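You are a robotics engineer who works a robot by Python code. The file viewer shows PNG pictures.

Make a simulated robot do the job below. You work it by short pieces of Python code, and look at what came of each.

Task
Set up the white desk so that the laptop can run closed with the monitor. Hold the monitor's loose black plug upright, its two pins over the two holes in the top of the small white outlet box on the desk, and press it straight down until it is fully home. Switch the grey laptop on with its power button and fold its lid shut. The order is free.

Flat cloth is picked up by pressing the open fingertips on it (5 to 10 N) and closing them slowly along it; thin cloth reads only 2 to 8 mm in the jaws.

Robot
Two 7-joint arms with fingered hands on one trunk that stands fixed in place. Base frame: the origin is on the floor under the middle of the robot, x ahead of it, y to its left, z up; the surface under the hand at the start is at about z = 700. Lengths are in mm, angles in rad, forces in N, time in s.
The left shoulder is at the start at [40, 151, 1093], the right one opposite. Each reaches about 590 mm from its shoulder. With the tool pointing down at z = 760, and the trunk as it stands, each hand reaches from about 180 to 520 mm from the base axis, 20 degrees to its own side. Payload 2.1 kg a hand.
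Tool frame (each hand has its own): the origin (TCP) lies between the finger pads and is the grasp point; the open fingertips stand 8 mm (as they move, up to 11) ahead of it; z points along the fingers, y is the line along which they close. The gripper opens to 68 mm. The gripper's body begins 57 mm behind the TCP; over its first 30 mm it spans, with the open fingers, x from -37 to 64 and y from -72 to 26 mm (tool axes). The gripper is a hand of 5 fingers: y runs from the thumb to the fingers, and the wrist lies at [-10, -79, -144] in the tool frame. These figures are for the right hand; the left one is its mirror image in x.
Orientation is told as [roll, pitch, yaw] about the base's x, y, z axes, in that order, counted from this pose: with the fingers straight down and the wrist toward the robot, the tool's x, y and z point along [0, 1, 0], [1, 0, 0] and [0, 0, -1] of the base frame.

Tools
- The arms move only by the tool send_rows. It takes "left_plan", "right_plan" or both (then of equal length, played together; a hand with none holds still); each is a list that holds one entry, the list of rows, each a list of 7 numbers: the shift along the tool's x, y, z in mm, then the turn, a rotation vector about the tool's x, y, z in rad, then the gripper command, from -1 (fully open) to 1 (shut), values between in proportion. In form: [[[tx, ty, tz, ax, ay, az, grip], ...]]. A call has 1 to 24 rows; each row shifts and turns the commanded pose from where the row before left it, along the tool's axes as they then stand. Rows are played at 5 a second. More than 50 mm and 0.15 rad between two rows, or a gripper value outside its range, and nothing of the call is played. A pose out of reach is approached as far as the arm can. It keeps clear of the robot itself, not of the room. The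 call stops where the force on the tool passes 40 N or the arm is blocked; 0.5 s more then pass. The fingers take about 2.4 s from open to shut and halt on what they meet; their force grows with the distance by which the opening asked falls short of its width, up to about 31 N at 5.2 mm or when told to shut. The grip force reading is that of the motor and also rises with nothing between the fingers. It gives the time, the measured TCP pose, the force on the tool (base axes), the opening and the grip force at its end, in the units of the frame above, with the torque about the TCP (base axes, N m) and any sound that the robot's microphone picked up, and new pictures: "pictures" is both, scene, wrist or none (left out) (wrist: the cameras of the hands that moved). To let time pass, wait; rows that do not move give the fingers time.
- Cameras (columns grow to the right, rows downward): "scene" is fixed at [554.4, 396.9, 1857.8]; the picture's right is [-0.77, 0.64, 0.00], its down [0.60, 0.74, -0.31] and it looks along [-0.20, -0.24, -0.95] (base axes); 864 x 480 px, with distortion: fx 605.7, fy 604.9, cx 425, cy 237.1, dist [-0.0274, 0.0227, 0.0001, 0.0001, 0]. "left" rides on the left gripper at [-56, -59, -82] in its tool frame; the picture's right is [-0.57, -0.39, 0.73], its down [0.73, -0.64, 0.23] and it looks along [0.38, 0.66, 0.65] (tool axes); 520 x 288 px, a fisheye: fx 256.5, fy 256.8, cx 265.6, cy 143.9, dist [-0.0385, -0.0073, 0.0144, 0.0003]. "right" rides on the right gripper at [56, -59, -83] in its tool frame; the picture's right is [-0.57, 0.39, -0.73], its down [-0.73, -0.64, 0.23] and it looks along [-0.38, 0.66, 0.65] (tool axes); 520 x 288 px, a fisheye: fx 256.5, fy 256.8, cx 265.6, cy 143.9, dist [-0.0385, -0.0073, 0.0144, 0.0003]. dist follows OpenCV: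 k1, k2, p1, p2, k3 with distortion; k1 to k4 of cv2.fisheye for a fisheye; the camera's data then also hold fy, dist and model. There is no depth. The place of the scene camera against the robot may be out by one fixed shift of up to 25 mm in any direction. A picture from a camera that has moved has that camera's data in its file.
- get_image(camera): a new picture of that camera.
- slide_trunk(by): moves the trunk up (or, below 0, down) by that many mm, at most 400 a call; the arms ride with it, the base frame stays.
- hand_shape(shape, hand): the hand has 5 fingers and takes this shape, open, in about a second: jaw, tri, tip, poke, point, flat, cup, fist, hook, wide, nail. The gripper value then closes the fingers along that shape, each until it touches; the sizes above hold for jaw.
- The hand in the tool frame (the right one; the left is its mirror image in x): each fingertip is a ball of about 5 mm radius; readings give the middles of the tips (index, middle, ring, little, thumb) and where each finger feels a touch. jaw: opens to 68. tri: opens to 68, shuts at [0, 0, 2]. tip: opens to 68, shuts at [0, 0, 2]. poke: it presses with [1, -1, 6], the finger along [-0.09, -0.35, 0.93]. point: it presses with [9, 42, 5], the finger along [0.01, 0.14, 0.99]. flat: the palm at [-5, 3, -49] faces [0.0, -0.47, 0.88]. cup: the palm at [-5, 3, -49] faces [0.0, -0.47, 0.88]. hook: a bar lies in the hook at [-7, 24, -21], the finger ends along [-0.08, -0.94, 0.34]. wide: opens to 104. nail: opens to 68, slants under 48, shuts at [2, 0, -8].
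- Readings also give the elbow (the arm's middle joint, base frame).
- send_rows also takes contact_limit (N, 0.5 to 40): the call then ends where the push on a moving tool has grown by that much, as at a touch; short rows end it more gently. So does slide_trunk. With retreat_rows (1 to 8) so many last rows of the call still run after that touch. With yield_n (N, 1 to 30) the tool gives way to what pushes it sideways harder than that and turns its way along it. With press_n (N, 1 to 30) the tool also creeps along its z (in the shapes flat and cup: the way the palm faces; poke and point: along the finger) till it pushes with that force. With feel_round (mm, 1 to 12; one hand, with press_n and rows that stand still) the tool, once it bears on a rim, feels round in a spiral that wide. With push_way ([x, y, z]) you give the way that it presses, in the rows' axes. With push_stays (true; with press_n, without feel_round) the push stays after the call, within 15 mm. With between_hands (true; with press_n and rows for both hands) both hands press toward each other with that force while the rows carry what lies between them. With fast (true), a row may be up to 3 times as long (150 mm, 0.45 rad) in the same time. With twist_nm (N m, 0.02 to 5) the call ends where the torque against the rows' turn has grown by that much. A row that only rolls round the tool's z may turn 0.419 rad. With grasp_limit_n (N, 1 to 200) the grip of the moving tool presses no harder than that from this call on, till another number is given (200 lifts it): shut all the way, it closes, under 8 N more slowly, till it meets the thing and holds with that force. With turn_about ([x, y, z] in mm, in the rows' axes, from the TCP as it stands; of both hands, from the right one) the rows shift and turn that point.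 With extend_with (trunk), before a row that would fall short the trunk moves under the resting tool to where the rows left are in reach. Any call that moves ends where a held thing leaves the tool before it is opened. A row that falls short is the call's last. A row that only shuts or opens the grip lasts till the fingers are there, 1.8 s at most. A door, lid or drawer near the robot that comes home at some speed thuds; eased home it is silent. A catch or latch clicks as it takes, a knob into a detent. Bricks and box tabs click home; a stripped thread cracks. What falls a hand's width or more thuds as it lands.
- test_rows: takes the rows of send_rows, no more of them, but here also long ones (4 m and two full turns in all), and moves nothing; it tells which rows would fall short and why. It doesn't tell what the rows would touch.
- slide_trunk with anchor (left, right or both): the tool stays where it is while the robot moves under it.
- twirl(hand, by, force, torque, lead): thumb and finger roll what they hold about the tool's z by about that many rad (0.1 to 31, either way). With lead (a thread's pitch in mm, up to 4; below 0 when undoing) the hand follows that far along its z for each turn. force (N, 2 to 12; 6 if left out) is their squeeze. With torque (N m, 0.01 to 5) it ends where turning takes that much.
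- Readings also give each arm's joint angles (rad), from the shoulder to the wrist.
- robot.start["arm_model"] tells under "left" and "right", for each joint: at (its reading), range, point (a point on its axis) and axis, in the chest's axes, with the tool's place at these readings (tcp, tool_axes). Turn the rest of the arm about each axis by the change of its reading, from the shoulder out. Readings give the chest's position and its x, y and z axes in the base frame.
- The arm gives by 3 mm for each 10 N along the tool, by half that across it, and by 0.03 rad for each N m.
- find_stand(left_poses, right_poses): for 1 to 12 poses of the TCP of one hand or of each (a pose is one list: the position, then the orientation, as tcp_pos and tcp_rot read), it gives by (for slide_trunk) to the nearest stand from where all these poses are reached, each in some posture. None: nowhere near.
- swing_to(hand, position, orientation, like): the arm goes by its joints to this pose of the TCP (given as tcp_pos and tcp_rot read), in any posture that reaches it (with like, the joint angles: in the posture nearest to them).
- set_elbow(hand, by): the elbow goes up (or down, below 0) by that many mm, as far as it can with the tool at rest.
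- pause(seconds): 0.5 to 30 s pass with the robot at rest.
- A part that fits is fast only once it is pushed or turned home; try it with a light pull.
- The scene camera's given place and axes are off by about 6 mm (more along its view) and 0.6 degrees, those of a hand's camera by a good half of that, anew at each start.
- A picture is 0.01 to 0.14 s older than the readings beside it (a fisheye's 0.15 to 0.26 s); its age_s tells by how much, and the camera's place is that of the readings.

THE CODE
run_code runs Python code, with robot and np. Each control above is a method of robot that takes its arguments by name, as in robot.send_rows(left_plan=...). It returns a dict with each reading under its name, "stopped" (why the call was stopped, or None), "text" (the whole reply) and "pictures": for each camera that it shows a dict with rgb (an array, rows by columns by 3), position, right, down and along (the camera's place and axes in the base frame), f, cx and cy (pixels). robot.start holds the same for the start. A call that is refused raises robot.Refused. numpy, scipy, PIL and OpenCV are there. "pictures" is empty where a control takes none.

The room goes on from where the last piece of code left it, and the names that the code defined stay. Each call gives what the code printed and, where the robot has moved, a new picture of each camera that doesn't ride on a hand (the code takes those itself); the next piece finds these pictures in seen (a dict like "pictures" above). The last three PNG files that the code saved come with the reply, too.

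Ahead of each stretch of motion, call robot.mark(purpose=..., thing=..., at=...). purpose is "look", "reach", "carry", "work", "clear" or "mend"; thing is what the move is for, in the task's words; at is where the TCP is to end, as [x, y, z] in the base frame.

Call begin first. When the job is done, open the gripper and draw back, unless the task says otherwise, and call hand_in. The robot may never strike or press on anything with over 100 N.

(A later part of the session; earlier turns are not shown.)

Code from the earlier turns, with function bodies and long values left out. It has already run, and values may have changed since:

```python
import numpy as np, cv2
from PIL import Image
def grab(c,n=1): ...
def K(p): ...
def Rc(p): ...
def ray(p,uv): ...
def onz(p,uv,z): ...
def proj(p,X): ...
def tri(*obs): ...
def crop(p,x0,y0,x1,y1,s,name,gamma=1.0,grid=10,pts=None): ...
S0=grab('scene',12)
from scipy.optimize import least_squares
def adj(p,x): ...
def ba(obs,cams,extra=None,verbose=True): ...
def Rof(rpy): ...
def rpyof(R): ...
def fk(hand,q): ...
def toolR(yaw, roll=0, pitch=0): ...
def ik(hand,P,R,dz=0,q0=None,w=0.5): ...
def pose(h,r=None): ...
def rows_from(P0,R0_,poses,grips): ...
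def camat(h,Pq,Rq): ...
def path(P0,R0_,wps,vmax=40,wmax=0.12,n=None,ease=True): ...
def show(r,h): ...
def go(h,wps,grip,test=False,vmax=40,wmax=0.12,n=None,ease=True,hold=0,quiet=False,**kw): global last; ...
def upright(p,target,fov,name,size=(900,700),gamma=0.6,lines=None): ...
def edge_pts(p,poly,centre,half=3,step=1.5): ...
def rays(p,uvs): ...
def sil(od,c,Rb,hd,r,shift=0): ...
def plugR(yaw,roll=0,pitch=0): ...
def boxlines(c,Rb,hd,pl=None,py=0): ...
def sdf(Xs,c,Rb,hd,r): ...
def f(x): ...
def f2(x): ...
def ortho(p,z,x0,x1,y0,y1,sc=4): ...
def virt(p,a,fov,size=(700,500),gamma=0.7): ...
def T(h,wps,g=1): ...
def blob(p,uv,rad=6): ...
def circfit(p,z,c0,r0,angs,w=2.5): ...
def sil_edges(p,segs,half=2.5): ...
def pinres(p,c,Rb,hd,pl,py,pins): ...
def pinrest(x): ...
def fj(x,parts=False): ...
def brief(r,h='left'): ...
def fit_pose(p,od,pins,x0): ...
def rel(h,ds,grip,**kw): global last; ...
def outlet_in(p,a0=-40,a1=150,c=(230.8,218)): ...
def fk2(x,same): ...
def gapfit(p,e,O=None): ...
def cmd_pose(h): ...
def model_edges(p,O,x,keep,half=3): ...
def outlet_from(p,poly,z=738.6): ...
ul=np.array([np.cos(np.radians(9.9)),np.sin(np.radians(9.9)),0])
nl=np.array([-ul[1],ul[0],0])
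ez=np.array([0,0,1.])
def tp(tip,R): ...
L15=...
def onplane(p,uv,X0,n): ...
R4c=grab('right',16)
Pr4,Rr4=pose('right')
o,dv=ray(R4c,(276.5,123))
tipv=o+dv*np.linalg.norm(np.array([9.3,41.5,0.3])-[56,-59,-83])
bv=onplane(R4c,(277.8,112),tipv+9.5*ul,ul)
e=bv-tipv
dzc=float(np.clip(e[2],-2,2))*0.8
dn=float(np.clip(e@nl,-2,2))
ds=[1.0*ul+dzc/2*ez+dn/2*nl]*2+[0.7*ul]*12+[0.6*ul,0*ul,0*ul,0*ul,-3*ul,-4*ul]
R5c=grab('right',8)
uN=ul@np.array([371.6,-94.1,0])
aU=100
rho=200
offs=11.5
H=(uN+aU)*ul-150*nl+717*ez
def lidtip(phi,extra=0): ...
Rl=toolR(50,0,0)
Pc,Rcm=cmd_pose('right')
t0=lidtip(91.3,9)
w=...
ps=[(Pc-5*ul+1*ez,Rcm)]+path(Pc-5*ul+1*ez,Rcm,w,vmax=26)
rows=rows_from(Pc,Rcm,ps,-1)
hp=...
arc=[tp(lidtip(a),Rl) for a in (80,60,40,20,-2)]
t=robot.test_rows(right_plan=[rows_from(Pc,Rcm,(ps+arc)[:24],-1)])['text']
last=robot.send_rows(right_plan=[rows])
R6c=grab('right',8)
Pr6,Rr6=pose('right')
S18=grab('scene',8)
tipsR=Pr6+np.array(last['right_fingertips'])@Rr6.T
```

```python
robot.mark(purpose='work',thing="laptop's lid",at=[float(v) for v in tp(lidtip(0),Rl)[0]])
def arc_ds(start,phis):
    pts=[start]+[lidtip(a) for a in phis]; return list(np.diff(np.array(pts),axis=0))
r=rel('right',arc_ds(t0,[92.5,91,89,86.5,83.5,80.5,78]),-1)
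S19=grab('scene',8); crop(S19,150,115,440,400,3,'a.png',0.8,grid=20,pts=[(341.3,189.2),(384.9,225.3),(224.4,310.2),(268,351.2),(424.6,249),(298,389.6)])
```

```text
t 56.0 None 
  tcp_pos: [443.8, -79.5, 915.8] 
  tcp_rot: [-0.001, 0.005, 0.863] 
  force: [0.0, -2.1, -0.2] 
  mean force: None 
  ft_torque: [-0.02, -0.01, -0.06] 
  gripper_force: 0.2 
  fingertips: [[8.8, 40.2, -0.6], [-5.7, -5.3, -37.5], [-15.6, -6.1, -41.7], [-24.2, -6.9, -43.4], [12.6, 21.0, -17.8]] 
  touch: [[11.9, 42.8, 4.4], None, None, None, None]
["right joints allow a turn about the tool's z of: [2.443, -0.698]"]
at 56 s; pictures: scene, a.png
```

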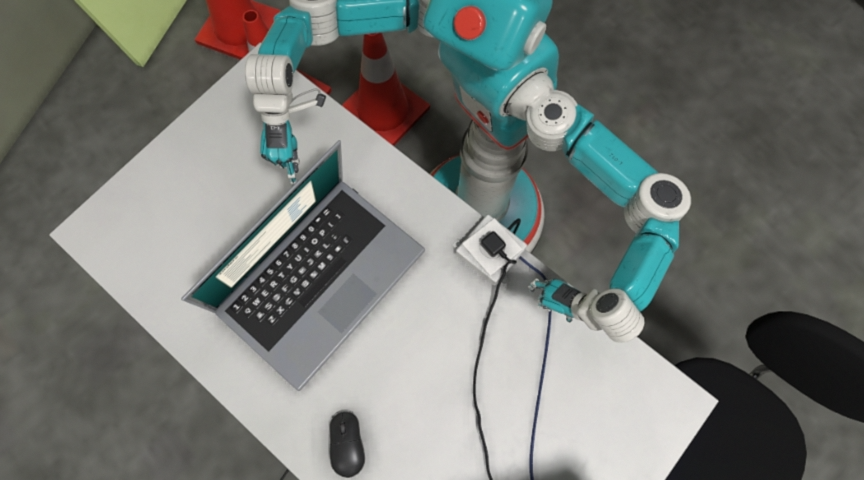

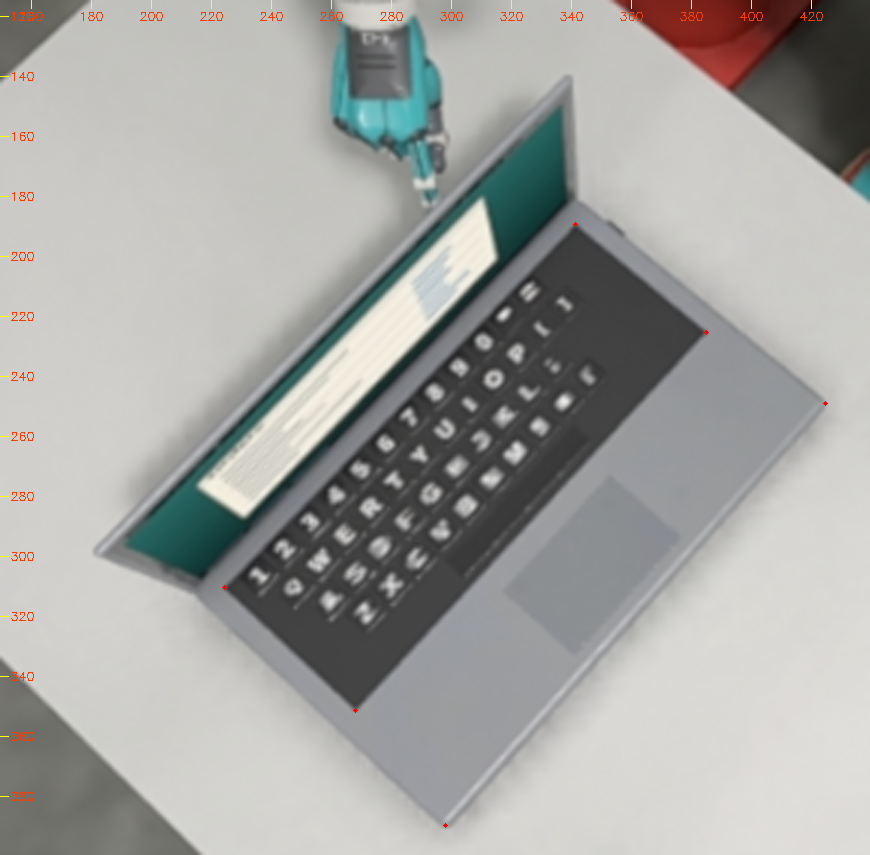

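```python
r=rel('right',arc_ds(lidtip(78),[75.5,71.5,66.5,61,55,49,43,37,31,25.5,20.5,16,12.5,9.5,7,5.2,4]),-1)
if r and r['stopped'] is None and abs(r['right_force'][2])<6:
    r=rel('right',arc_ds(lidtip(4),list(np.arange(3.2,0.5,-0.7))+list(np.arange(0.7,-2.9,-0.4))),-1,contact_limit=5)
R7c=grab('right',8); Pr7,Rr7=pose('right'); S20=grab('scene',8); L18=grab('left',16)
print(Pr7+np.array(last['right_fingertips'][0])@Rr7.T)
crop(R7c,0,0,520,288,2,'a.png',0.8,grid=20)
upright(L18,[360,130,715],30,'b.png',gamma=0.8)
```

```text
t 59.7 None 
  tcp_pos: [413.3, 87.5, 742.9] 
  tcp_rot: [0.001, 0.002, 0.868] 
  force: [0.0, 0.1, 0.3] 
  mean force: None 
  ft_torque: [0.02, -0.02, 0.0] 
  gripper_force: 0.0 
  fingertips: [[8.8, 39.7, 0.5], [-5.7, -5.3, -37.5], [-15.6, -6.1, -41.7], [-24.2, -6.9, -43.4], [12.6, 21.0, -17.8]] 
  touch: [[9.7, 39.9, 5.3], None, None, None, None]
["right joints allow a turn about the tool's z of: [1.571, -0.873]"]
t 62.9 stopped in row 13 (right hand): the force on the tool changed by as much as was asked; the commanded pose now lies on the row's line, as far along as the tool got 
  tcp_pos: [413.8, 90.1, 725.0] 
  tcp_rot: [0.002, -0.011, 0.865] 
  force: [-0.8, 0.5, 3.2] 
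  mean force: None 
  ft_torque: [0.1, -0.02, 0.0] 
  gripper_force: 0.0 
  fingertips: [[8.6, 42.5, 0.4], [-5.7, -5.3, -37.5], [-15.6, -6.1, -41.7], [-24.2, -6.9, -43.4], [12.6, 21.0, -17.8]] 
  touch: [[9.8, 42.3, 2.7], None, None, None, None]
["right joints allow a turn about the tool's z of: [1.571, -0.873]", "stopped in row 13 (right hand): the force on the tool changed by as much as was asked; the commanded pose now lies on the row's line, as far along as the tool got"]
[434.822 128.027 725.085]
at 63 s; pictures: scene, a.png, b.png
```

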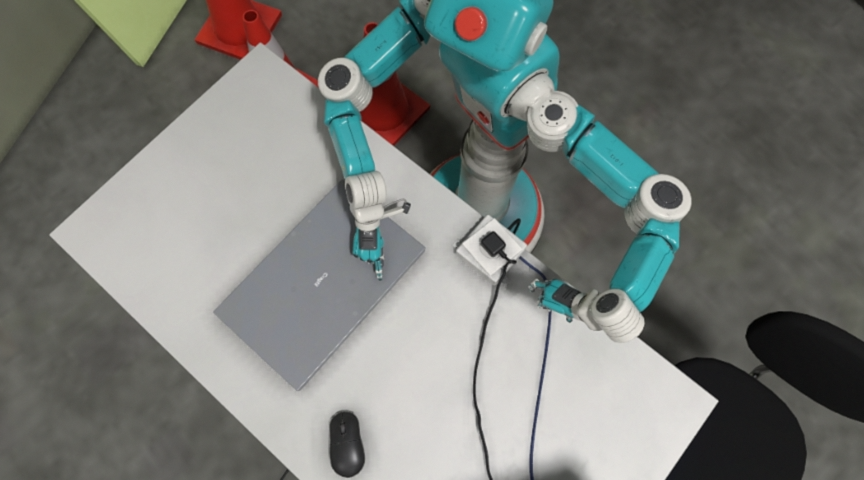

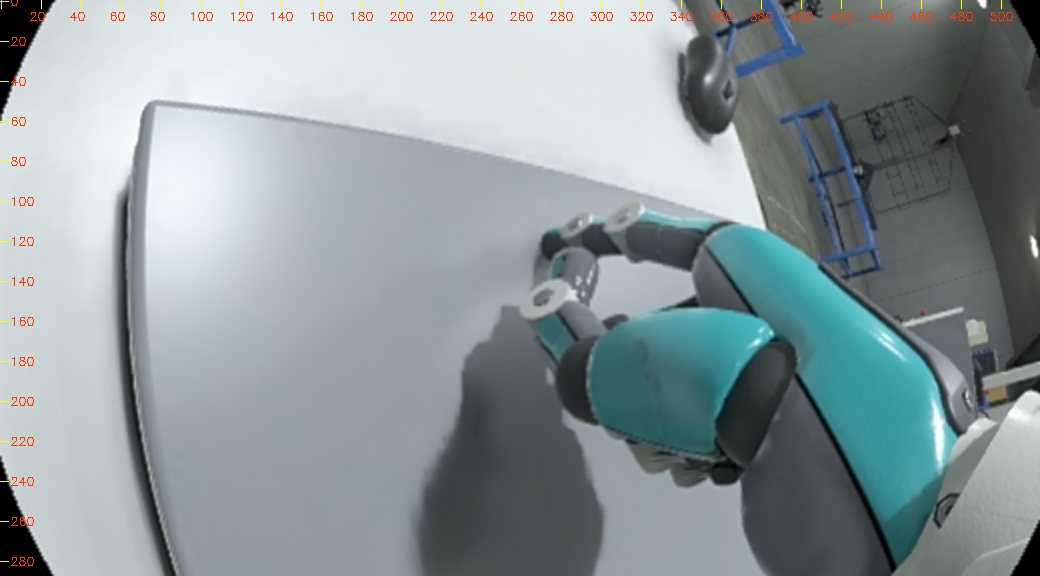

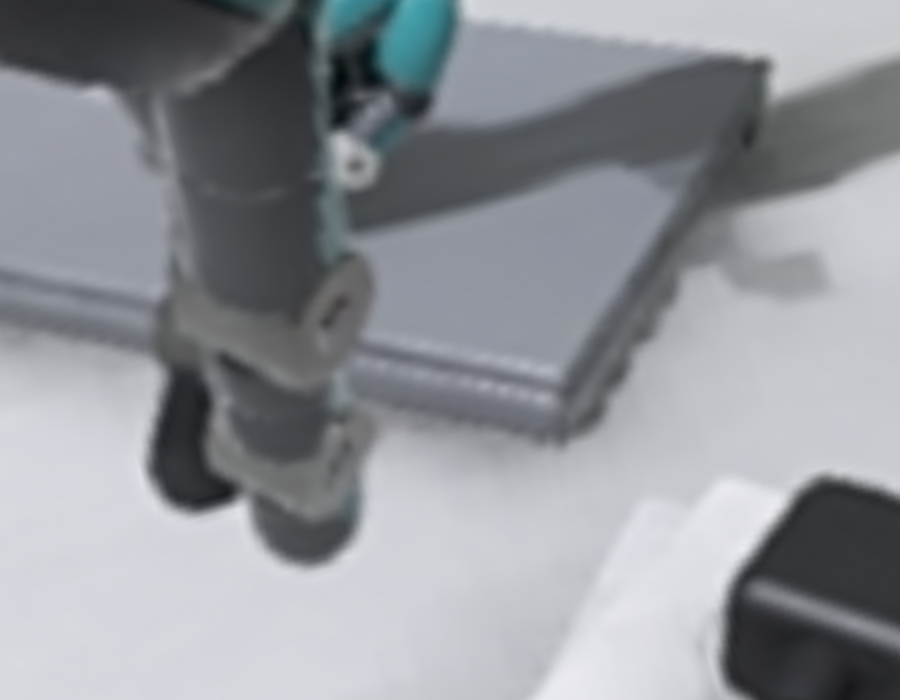

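```python
endR=(np.array([370,-60,880.]),toolR(28,0,0))
robot.mark(purpose='clear',thing="laptop's lid",at=[float(v) for v in endR[0]])
r=go('right',[(Pr7+[-3,-6,35],Rr7),endR],-1,vmax=32)
R8c=grab('right',8); S21=grab('scene',12); L19=grab('left',16)
ims=[]
for p in (L18,L19):
    upright(p,[345,125,715],16,'t.png',size=(520,420),gamma=0.8); ims.append(np.array(Image.open('t.png')))
for p in (L15,L19):
    upright(p,[230,219,745],22,'t.png',size=(520,420),gamma=1.2); ims.append(np.array(Image.open('t.png')))
Image.fromarray(np.vstack([np.hstack(ims[:2]),np.hstack(ims[2:])])).save('t.png')
Image.fromarray(np.clip(0.5*S0['avg']+0.5*S21['avg'],0,255).astype(np.uint8)).resize((1296,720),Image.LANCZOS).save('a.png')
crop(L19,265,10,365,120,9,'b.png',1.6)
```

```text
t 65.4 stopped None
right_tcp_pos: [370.9, -61.0, 881.6]
right_tcp_rot: [-0.004, 0.009, 0.495]
right_force: [-0.1, -0.5, 0.3]
right_ft_torque: [0.0, 0.0, 0.01]
right_finger_gap: 0.0
right_gripper_force: 0.0
right_shape: point
right_fingertips: [[9.1, 41.1, 1.1], [-5.7, -5.3, -37.5], [-15.6, -6.1, -41.7], [-24.2, -6.9, -43.4], [12.6, 21.0, -17.8]]
right_joint angles: [1.805, 0.766, -1.232, 2.054, 1.323, -1.436, 0.791]
right_elbow: [235.0, -285.4, 958.7]
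right joints allow a turn about the tool's z of: [2.793, -2.269]
trunk travel left (down, up): [-185.0, 719.0]
chest position: [45.4, 0.6, 945.9]
chest axes: [[0.9832, -0.0003, -0.1826], [0.0, 1.0, -0.0015], [0.1826, 0.0015, 0.9832]]
at 65 s; pictures: scene, t.png, a.png, b.png
```

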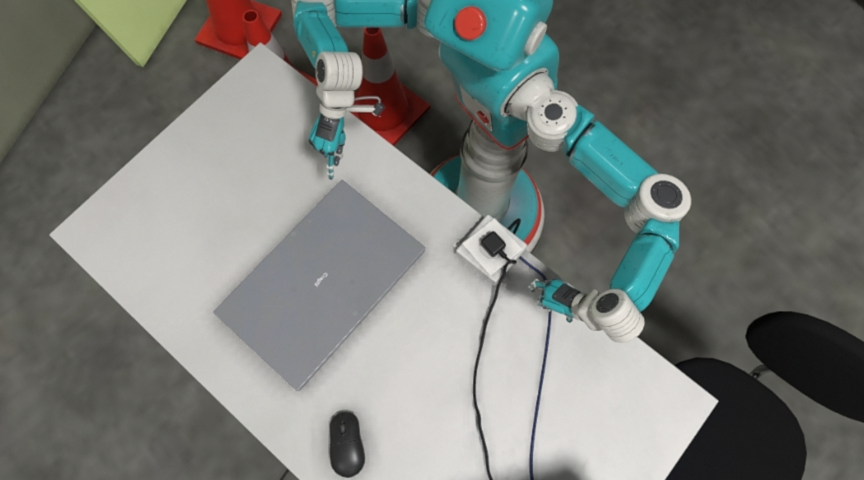

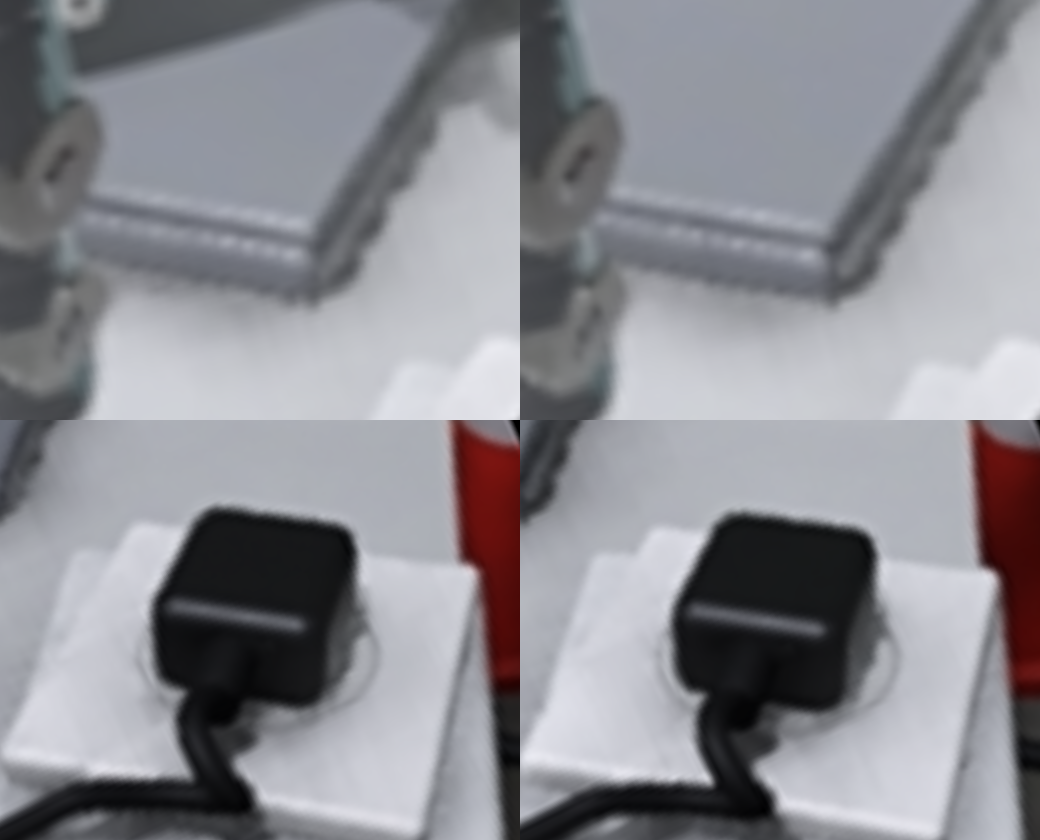

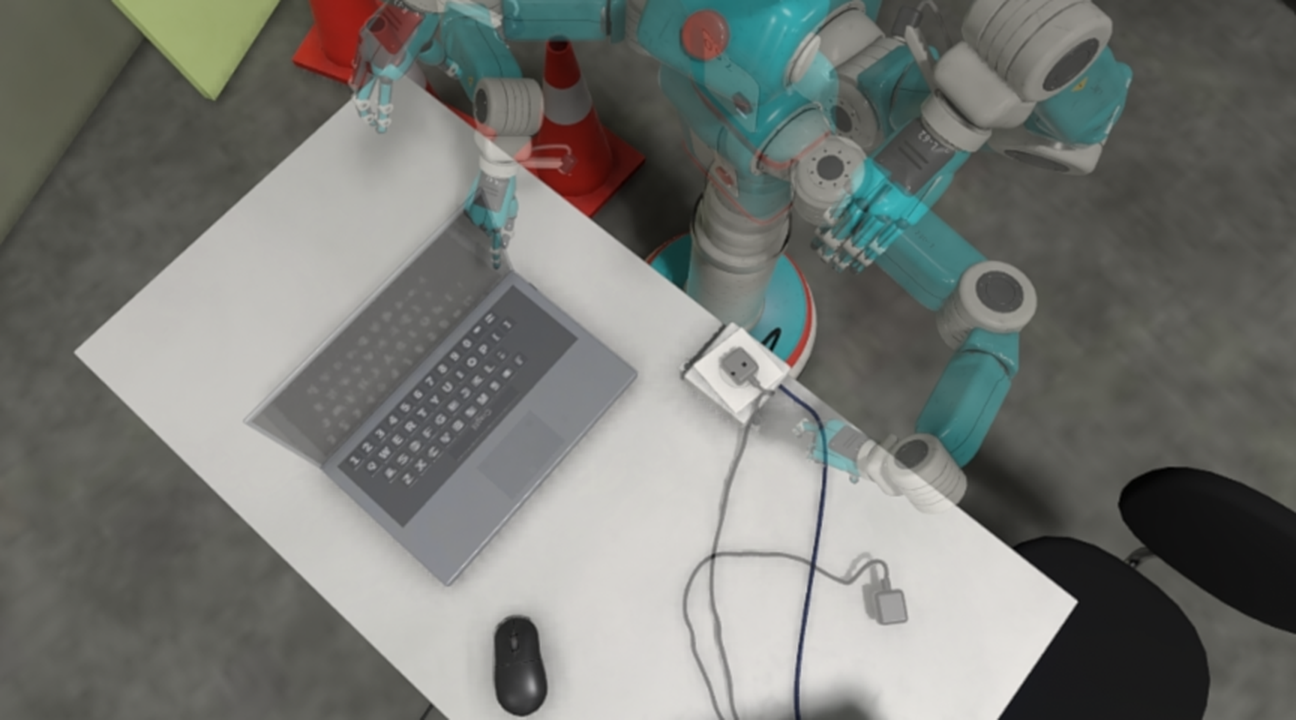

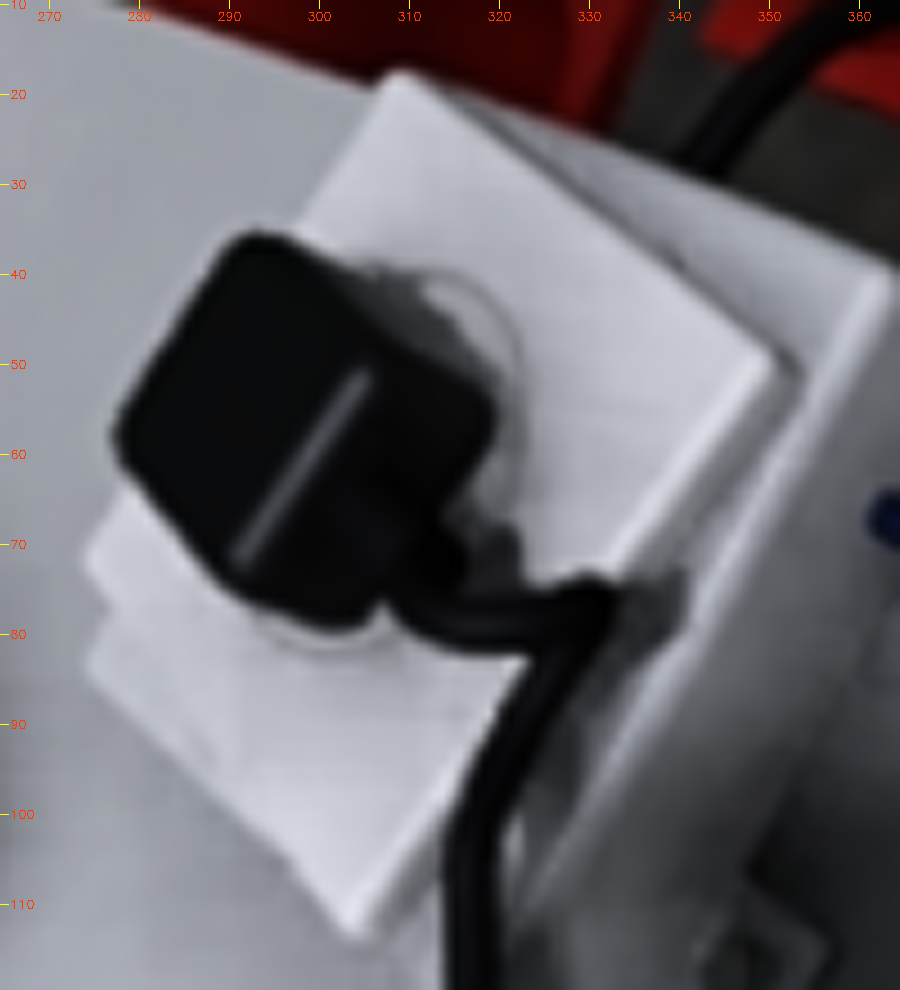

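```python
poly=[(311,39.3),(318,42),(322.3,50),(323,58),(321.3,65),(308,80.5),(302,81.7),(296,80)]
z=737.; Q=np.array([onz(L19,uv,z)[:2] for uv in poly])
s=least_squares(lambda x:np.linalg.norm(Q-x[:2],axis=1)-x[2],[231,220,24.7]); print(s.x,s.fun)
o=np.array(L19['position']); O19=o+(np.array([s.x[0],s.x[1],z])-o)*24.7/s.x[2]
cc=np.array([298,58])
e19=sil_edges(L19,[[(314,65),(319,57),(319.5,53)],[(301,38),(296,35.4),(292,35.3),(289,38),(278,54),(276.8,58),(278,62),(288,74),(294,77.5),(301,80),(305,79)]],2)
gapfit(L19,e19,O19); O,g=gapfit(L19,e19,np.array([s.x[0],s.x[1],z]))
crop(L19,265,20,345,100,11,'b.png',1.2,pts=model_edges(L19,O,np.zeros(6),None))
```

```text
[230.467 217.206  24.744] [ 0.513 -0.343 -0.628  0.167  0.437  0.231 -0.238 -0.138]
outlet [230.373 217.577 737.312] fit [ 0.752  0.407  0.69  -0.046  0.721 -0.169] 11.795240732353017
outlet [230.467 217.206 737.   ] fit [ 0.977  0.347  0.929 -0.078  0.797 -0.165] 12.692500017789893
at 65 s; pictures: b.png
```

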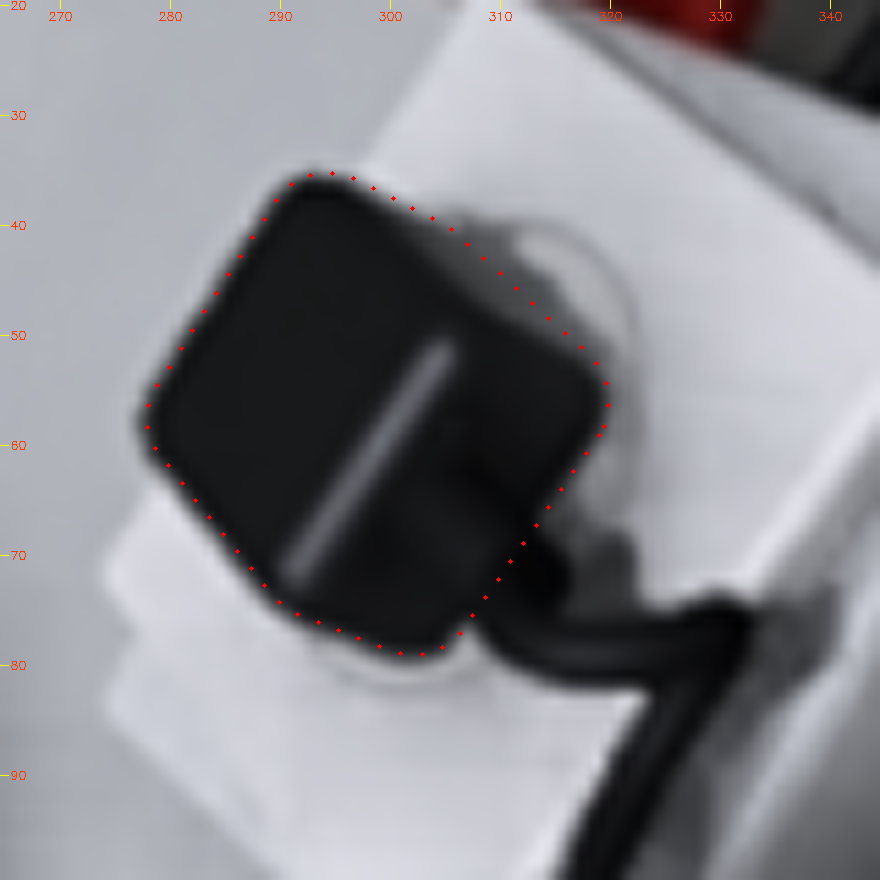

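Request:
hand_in()

```text
Handed in.
```

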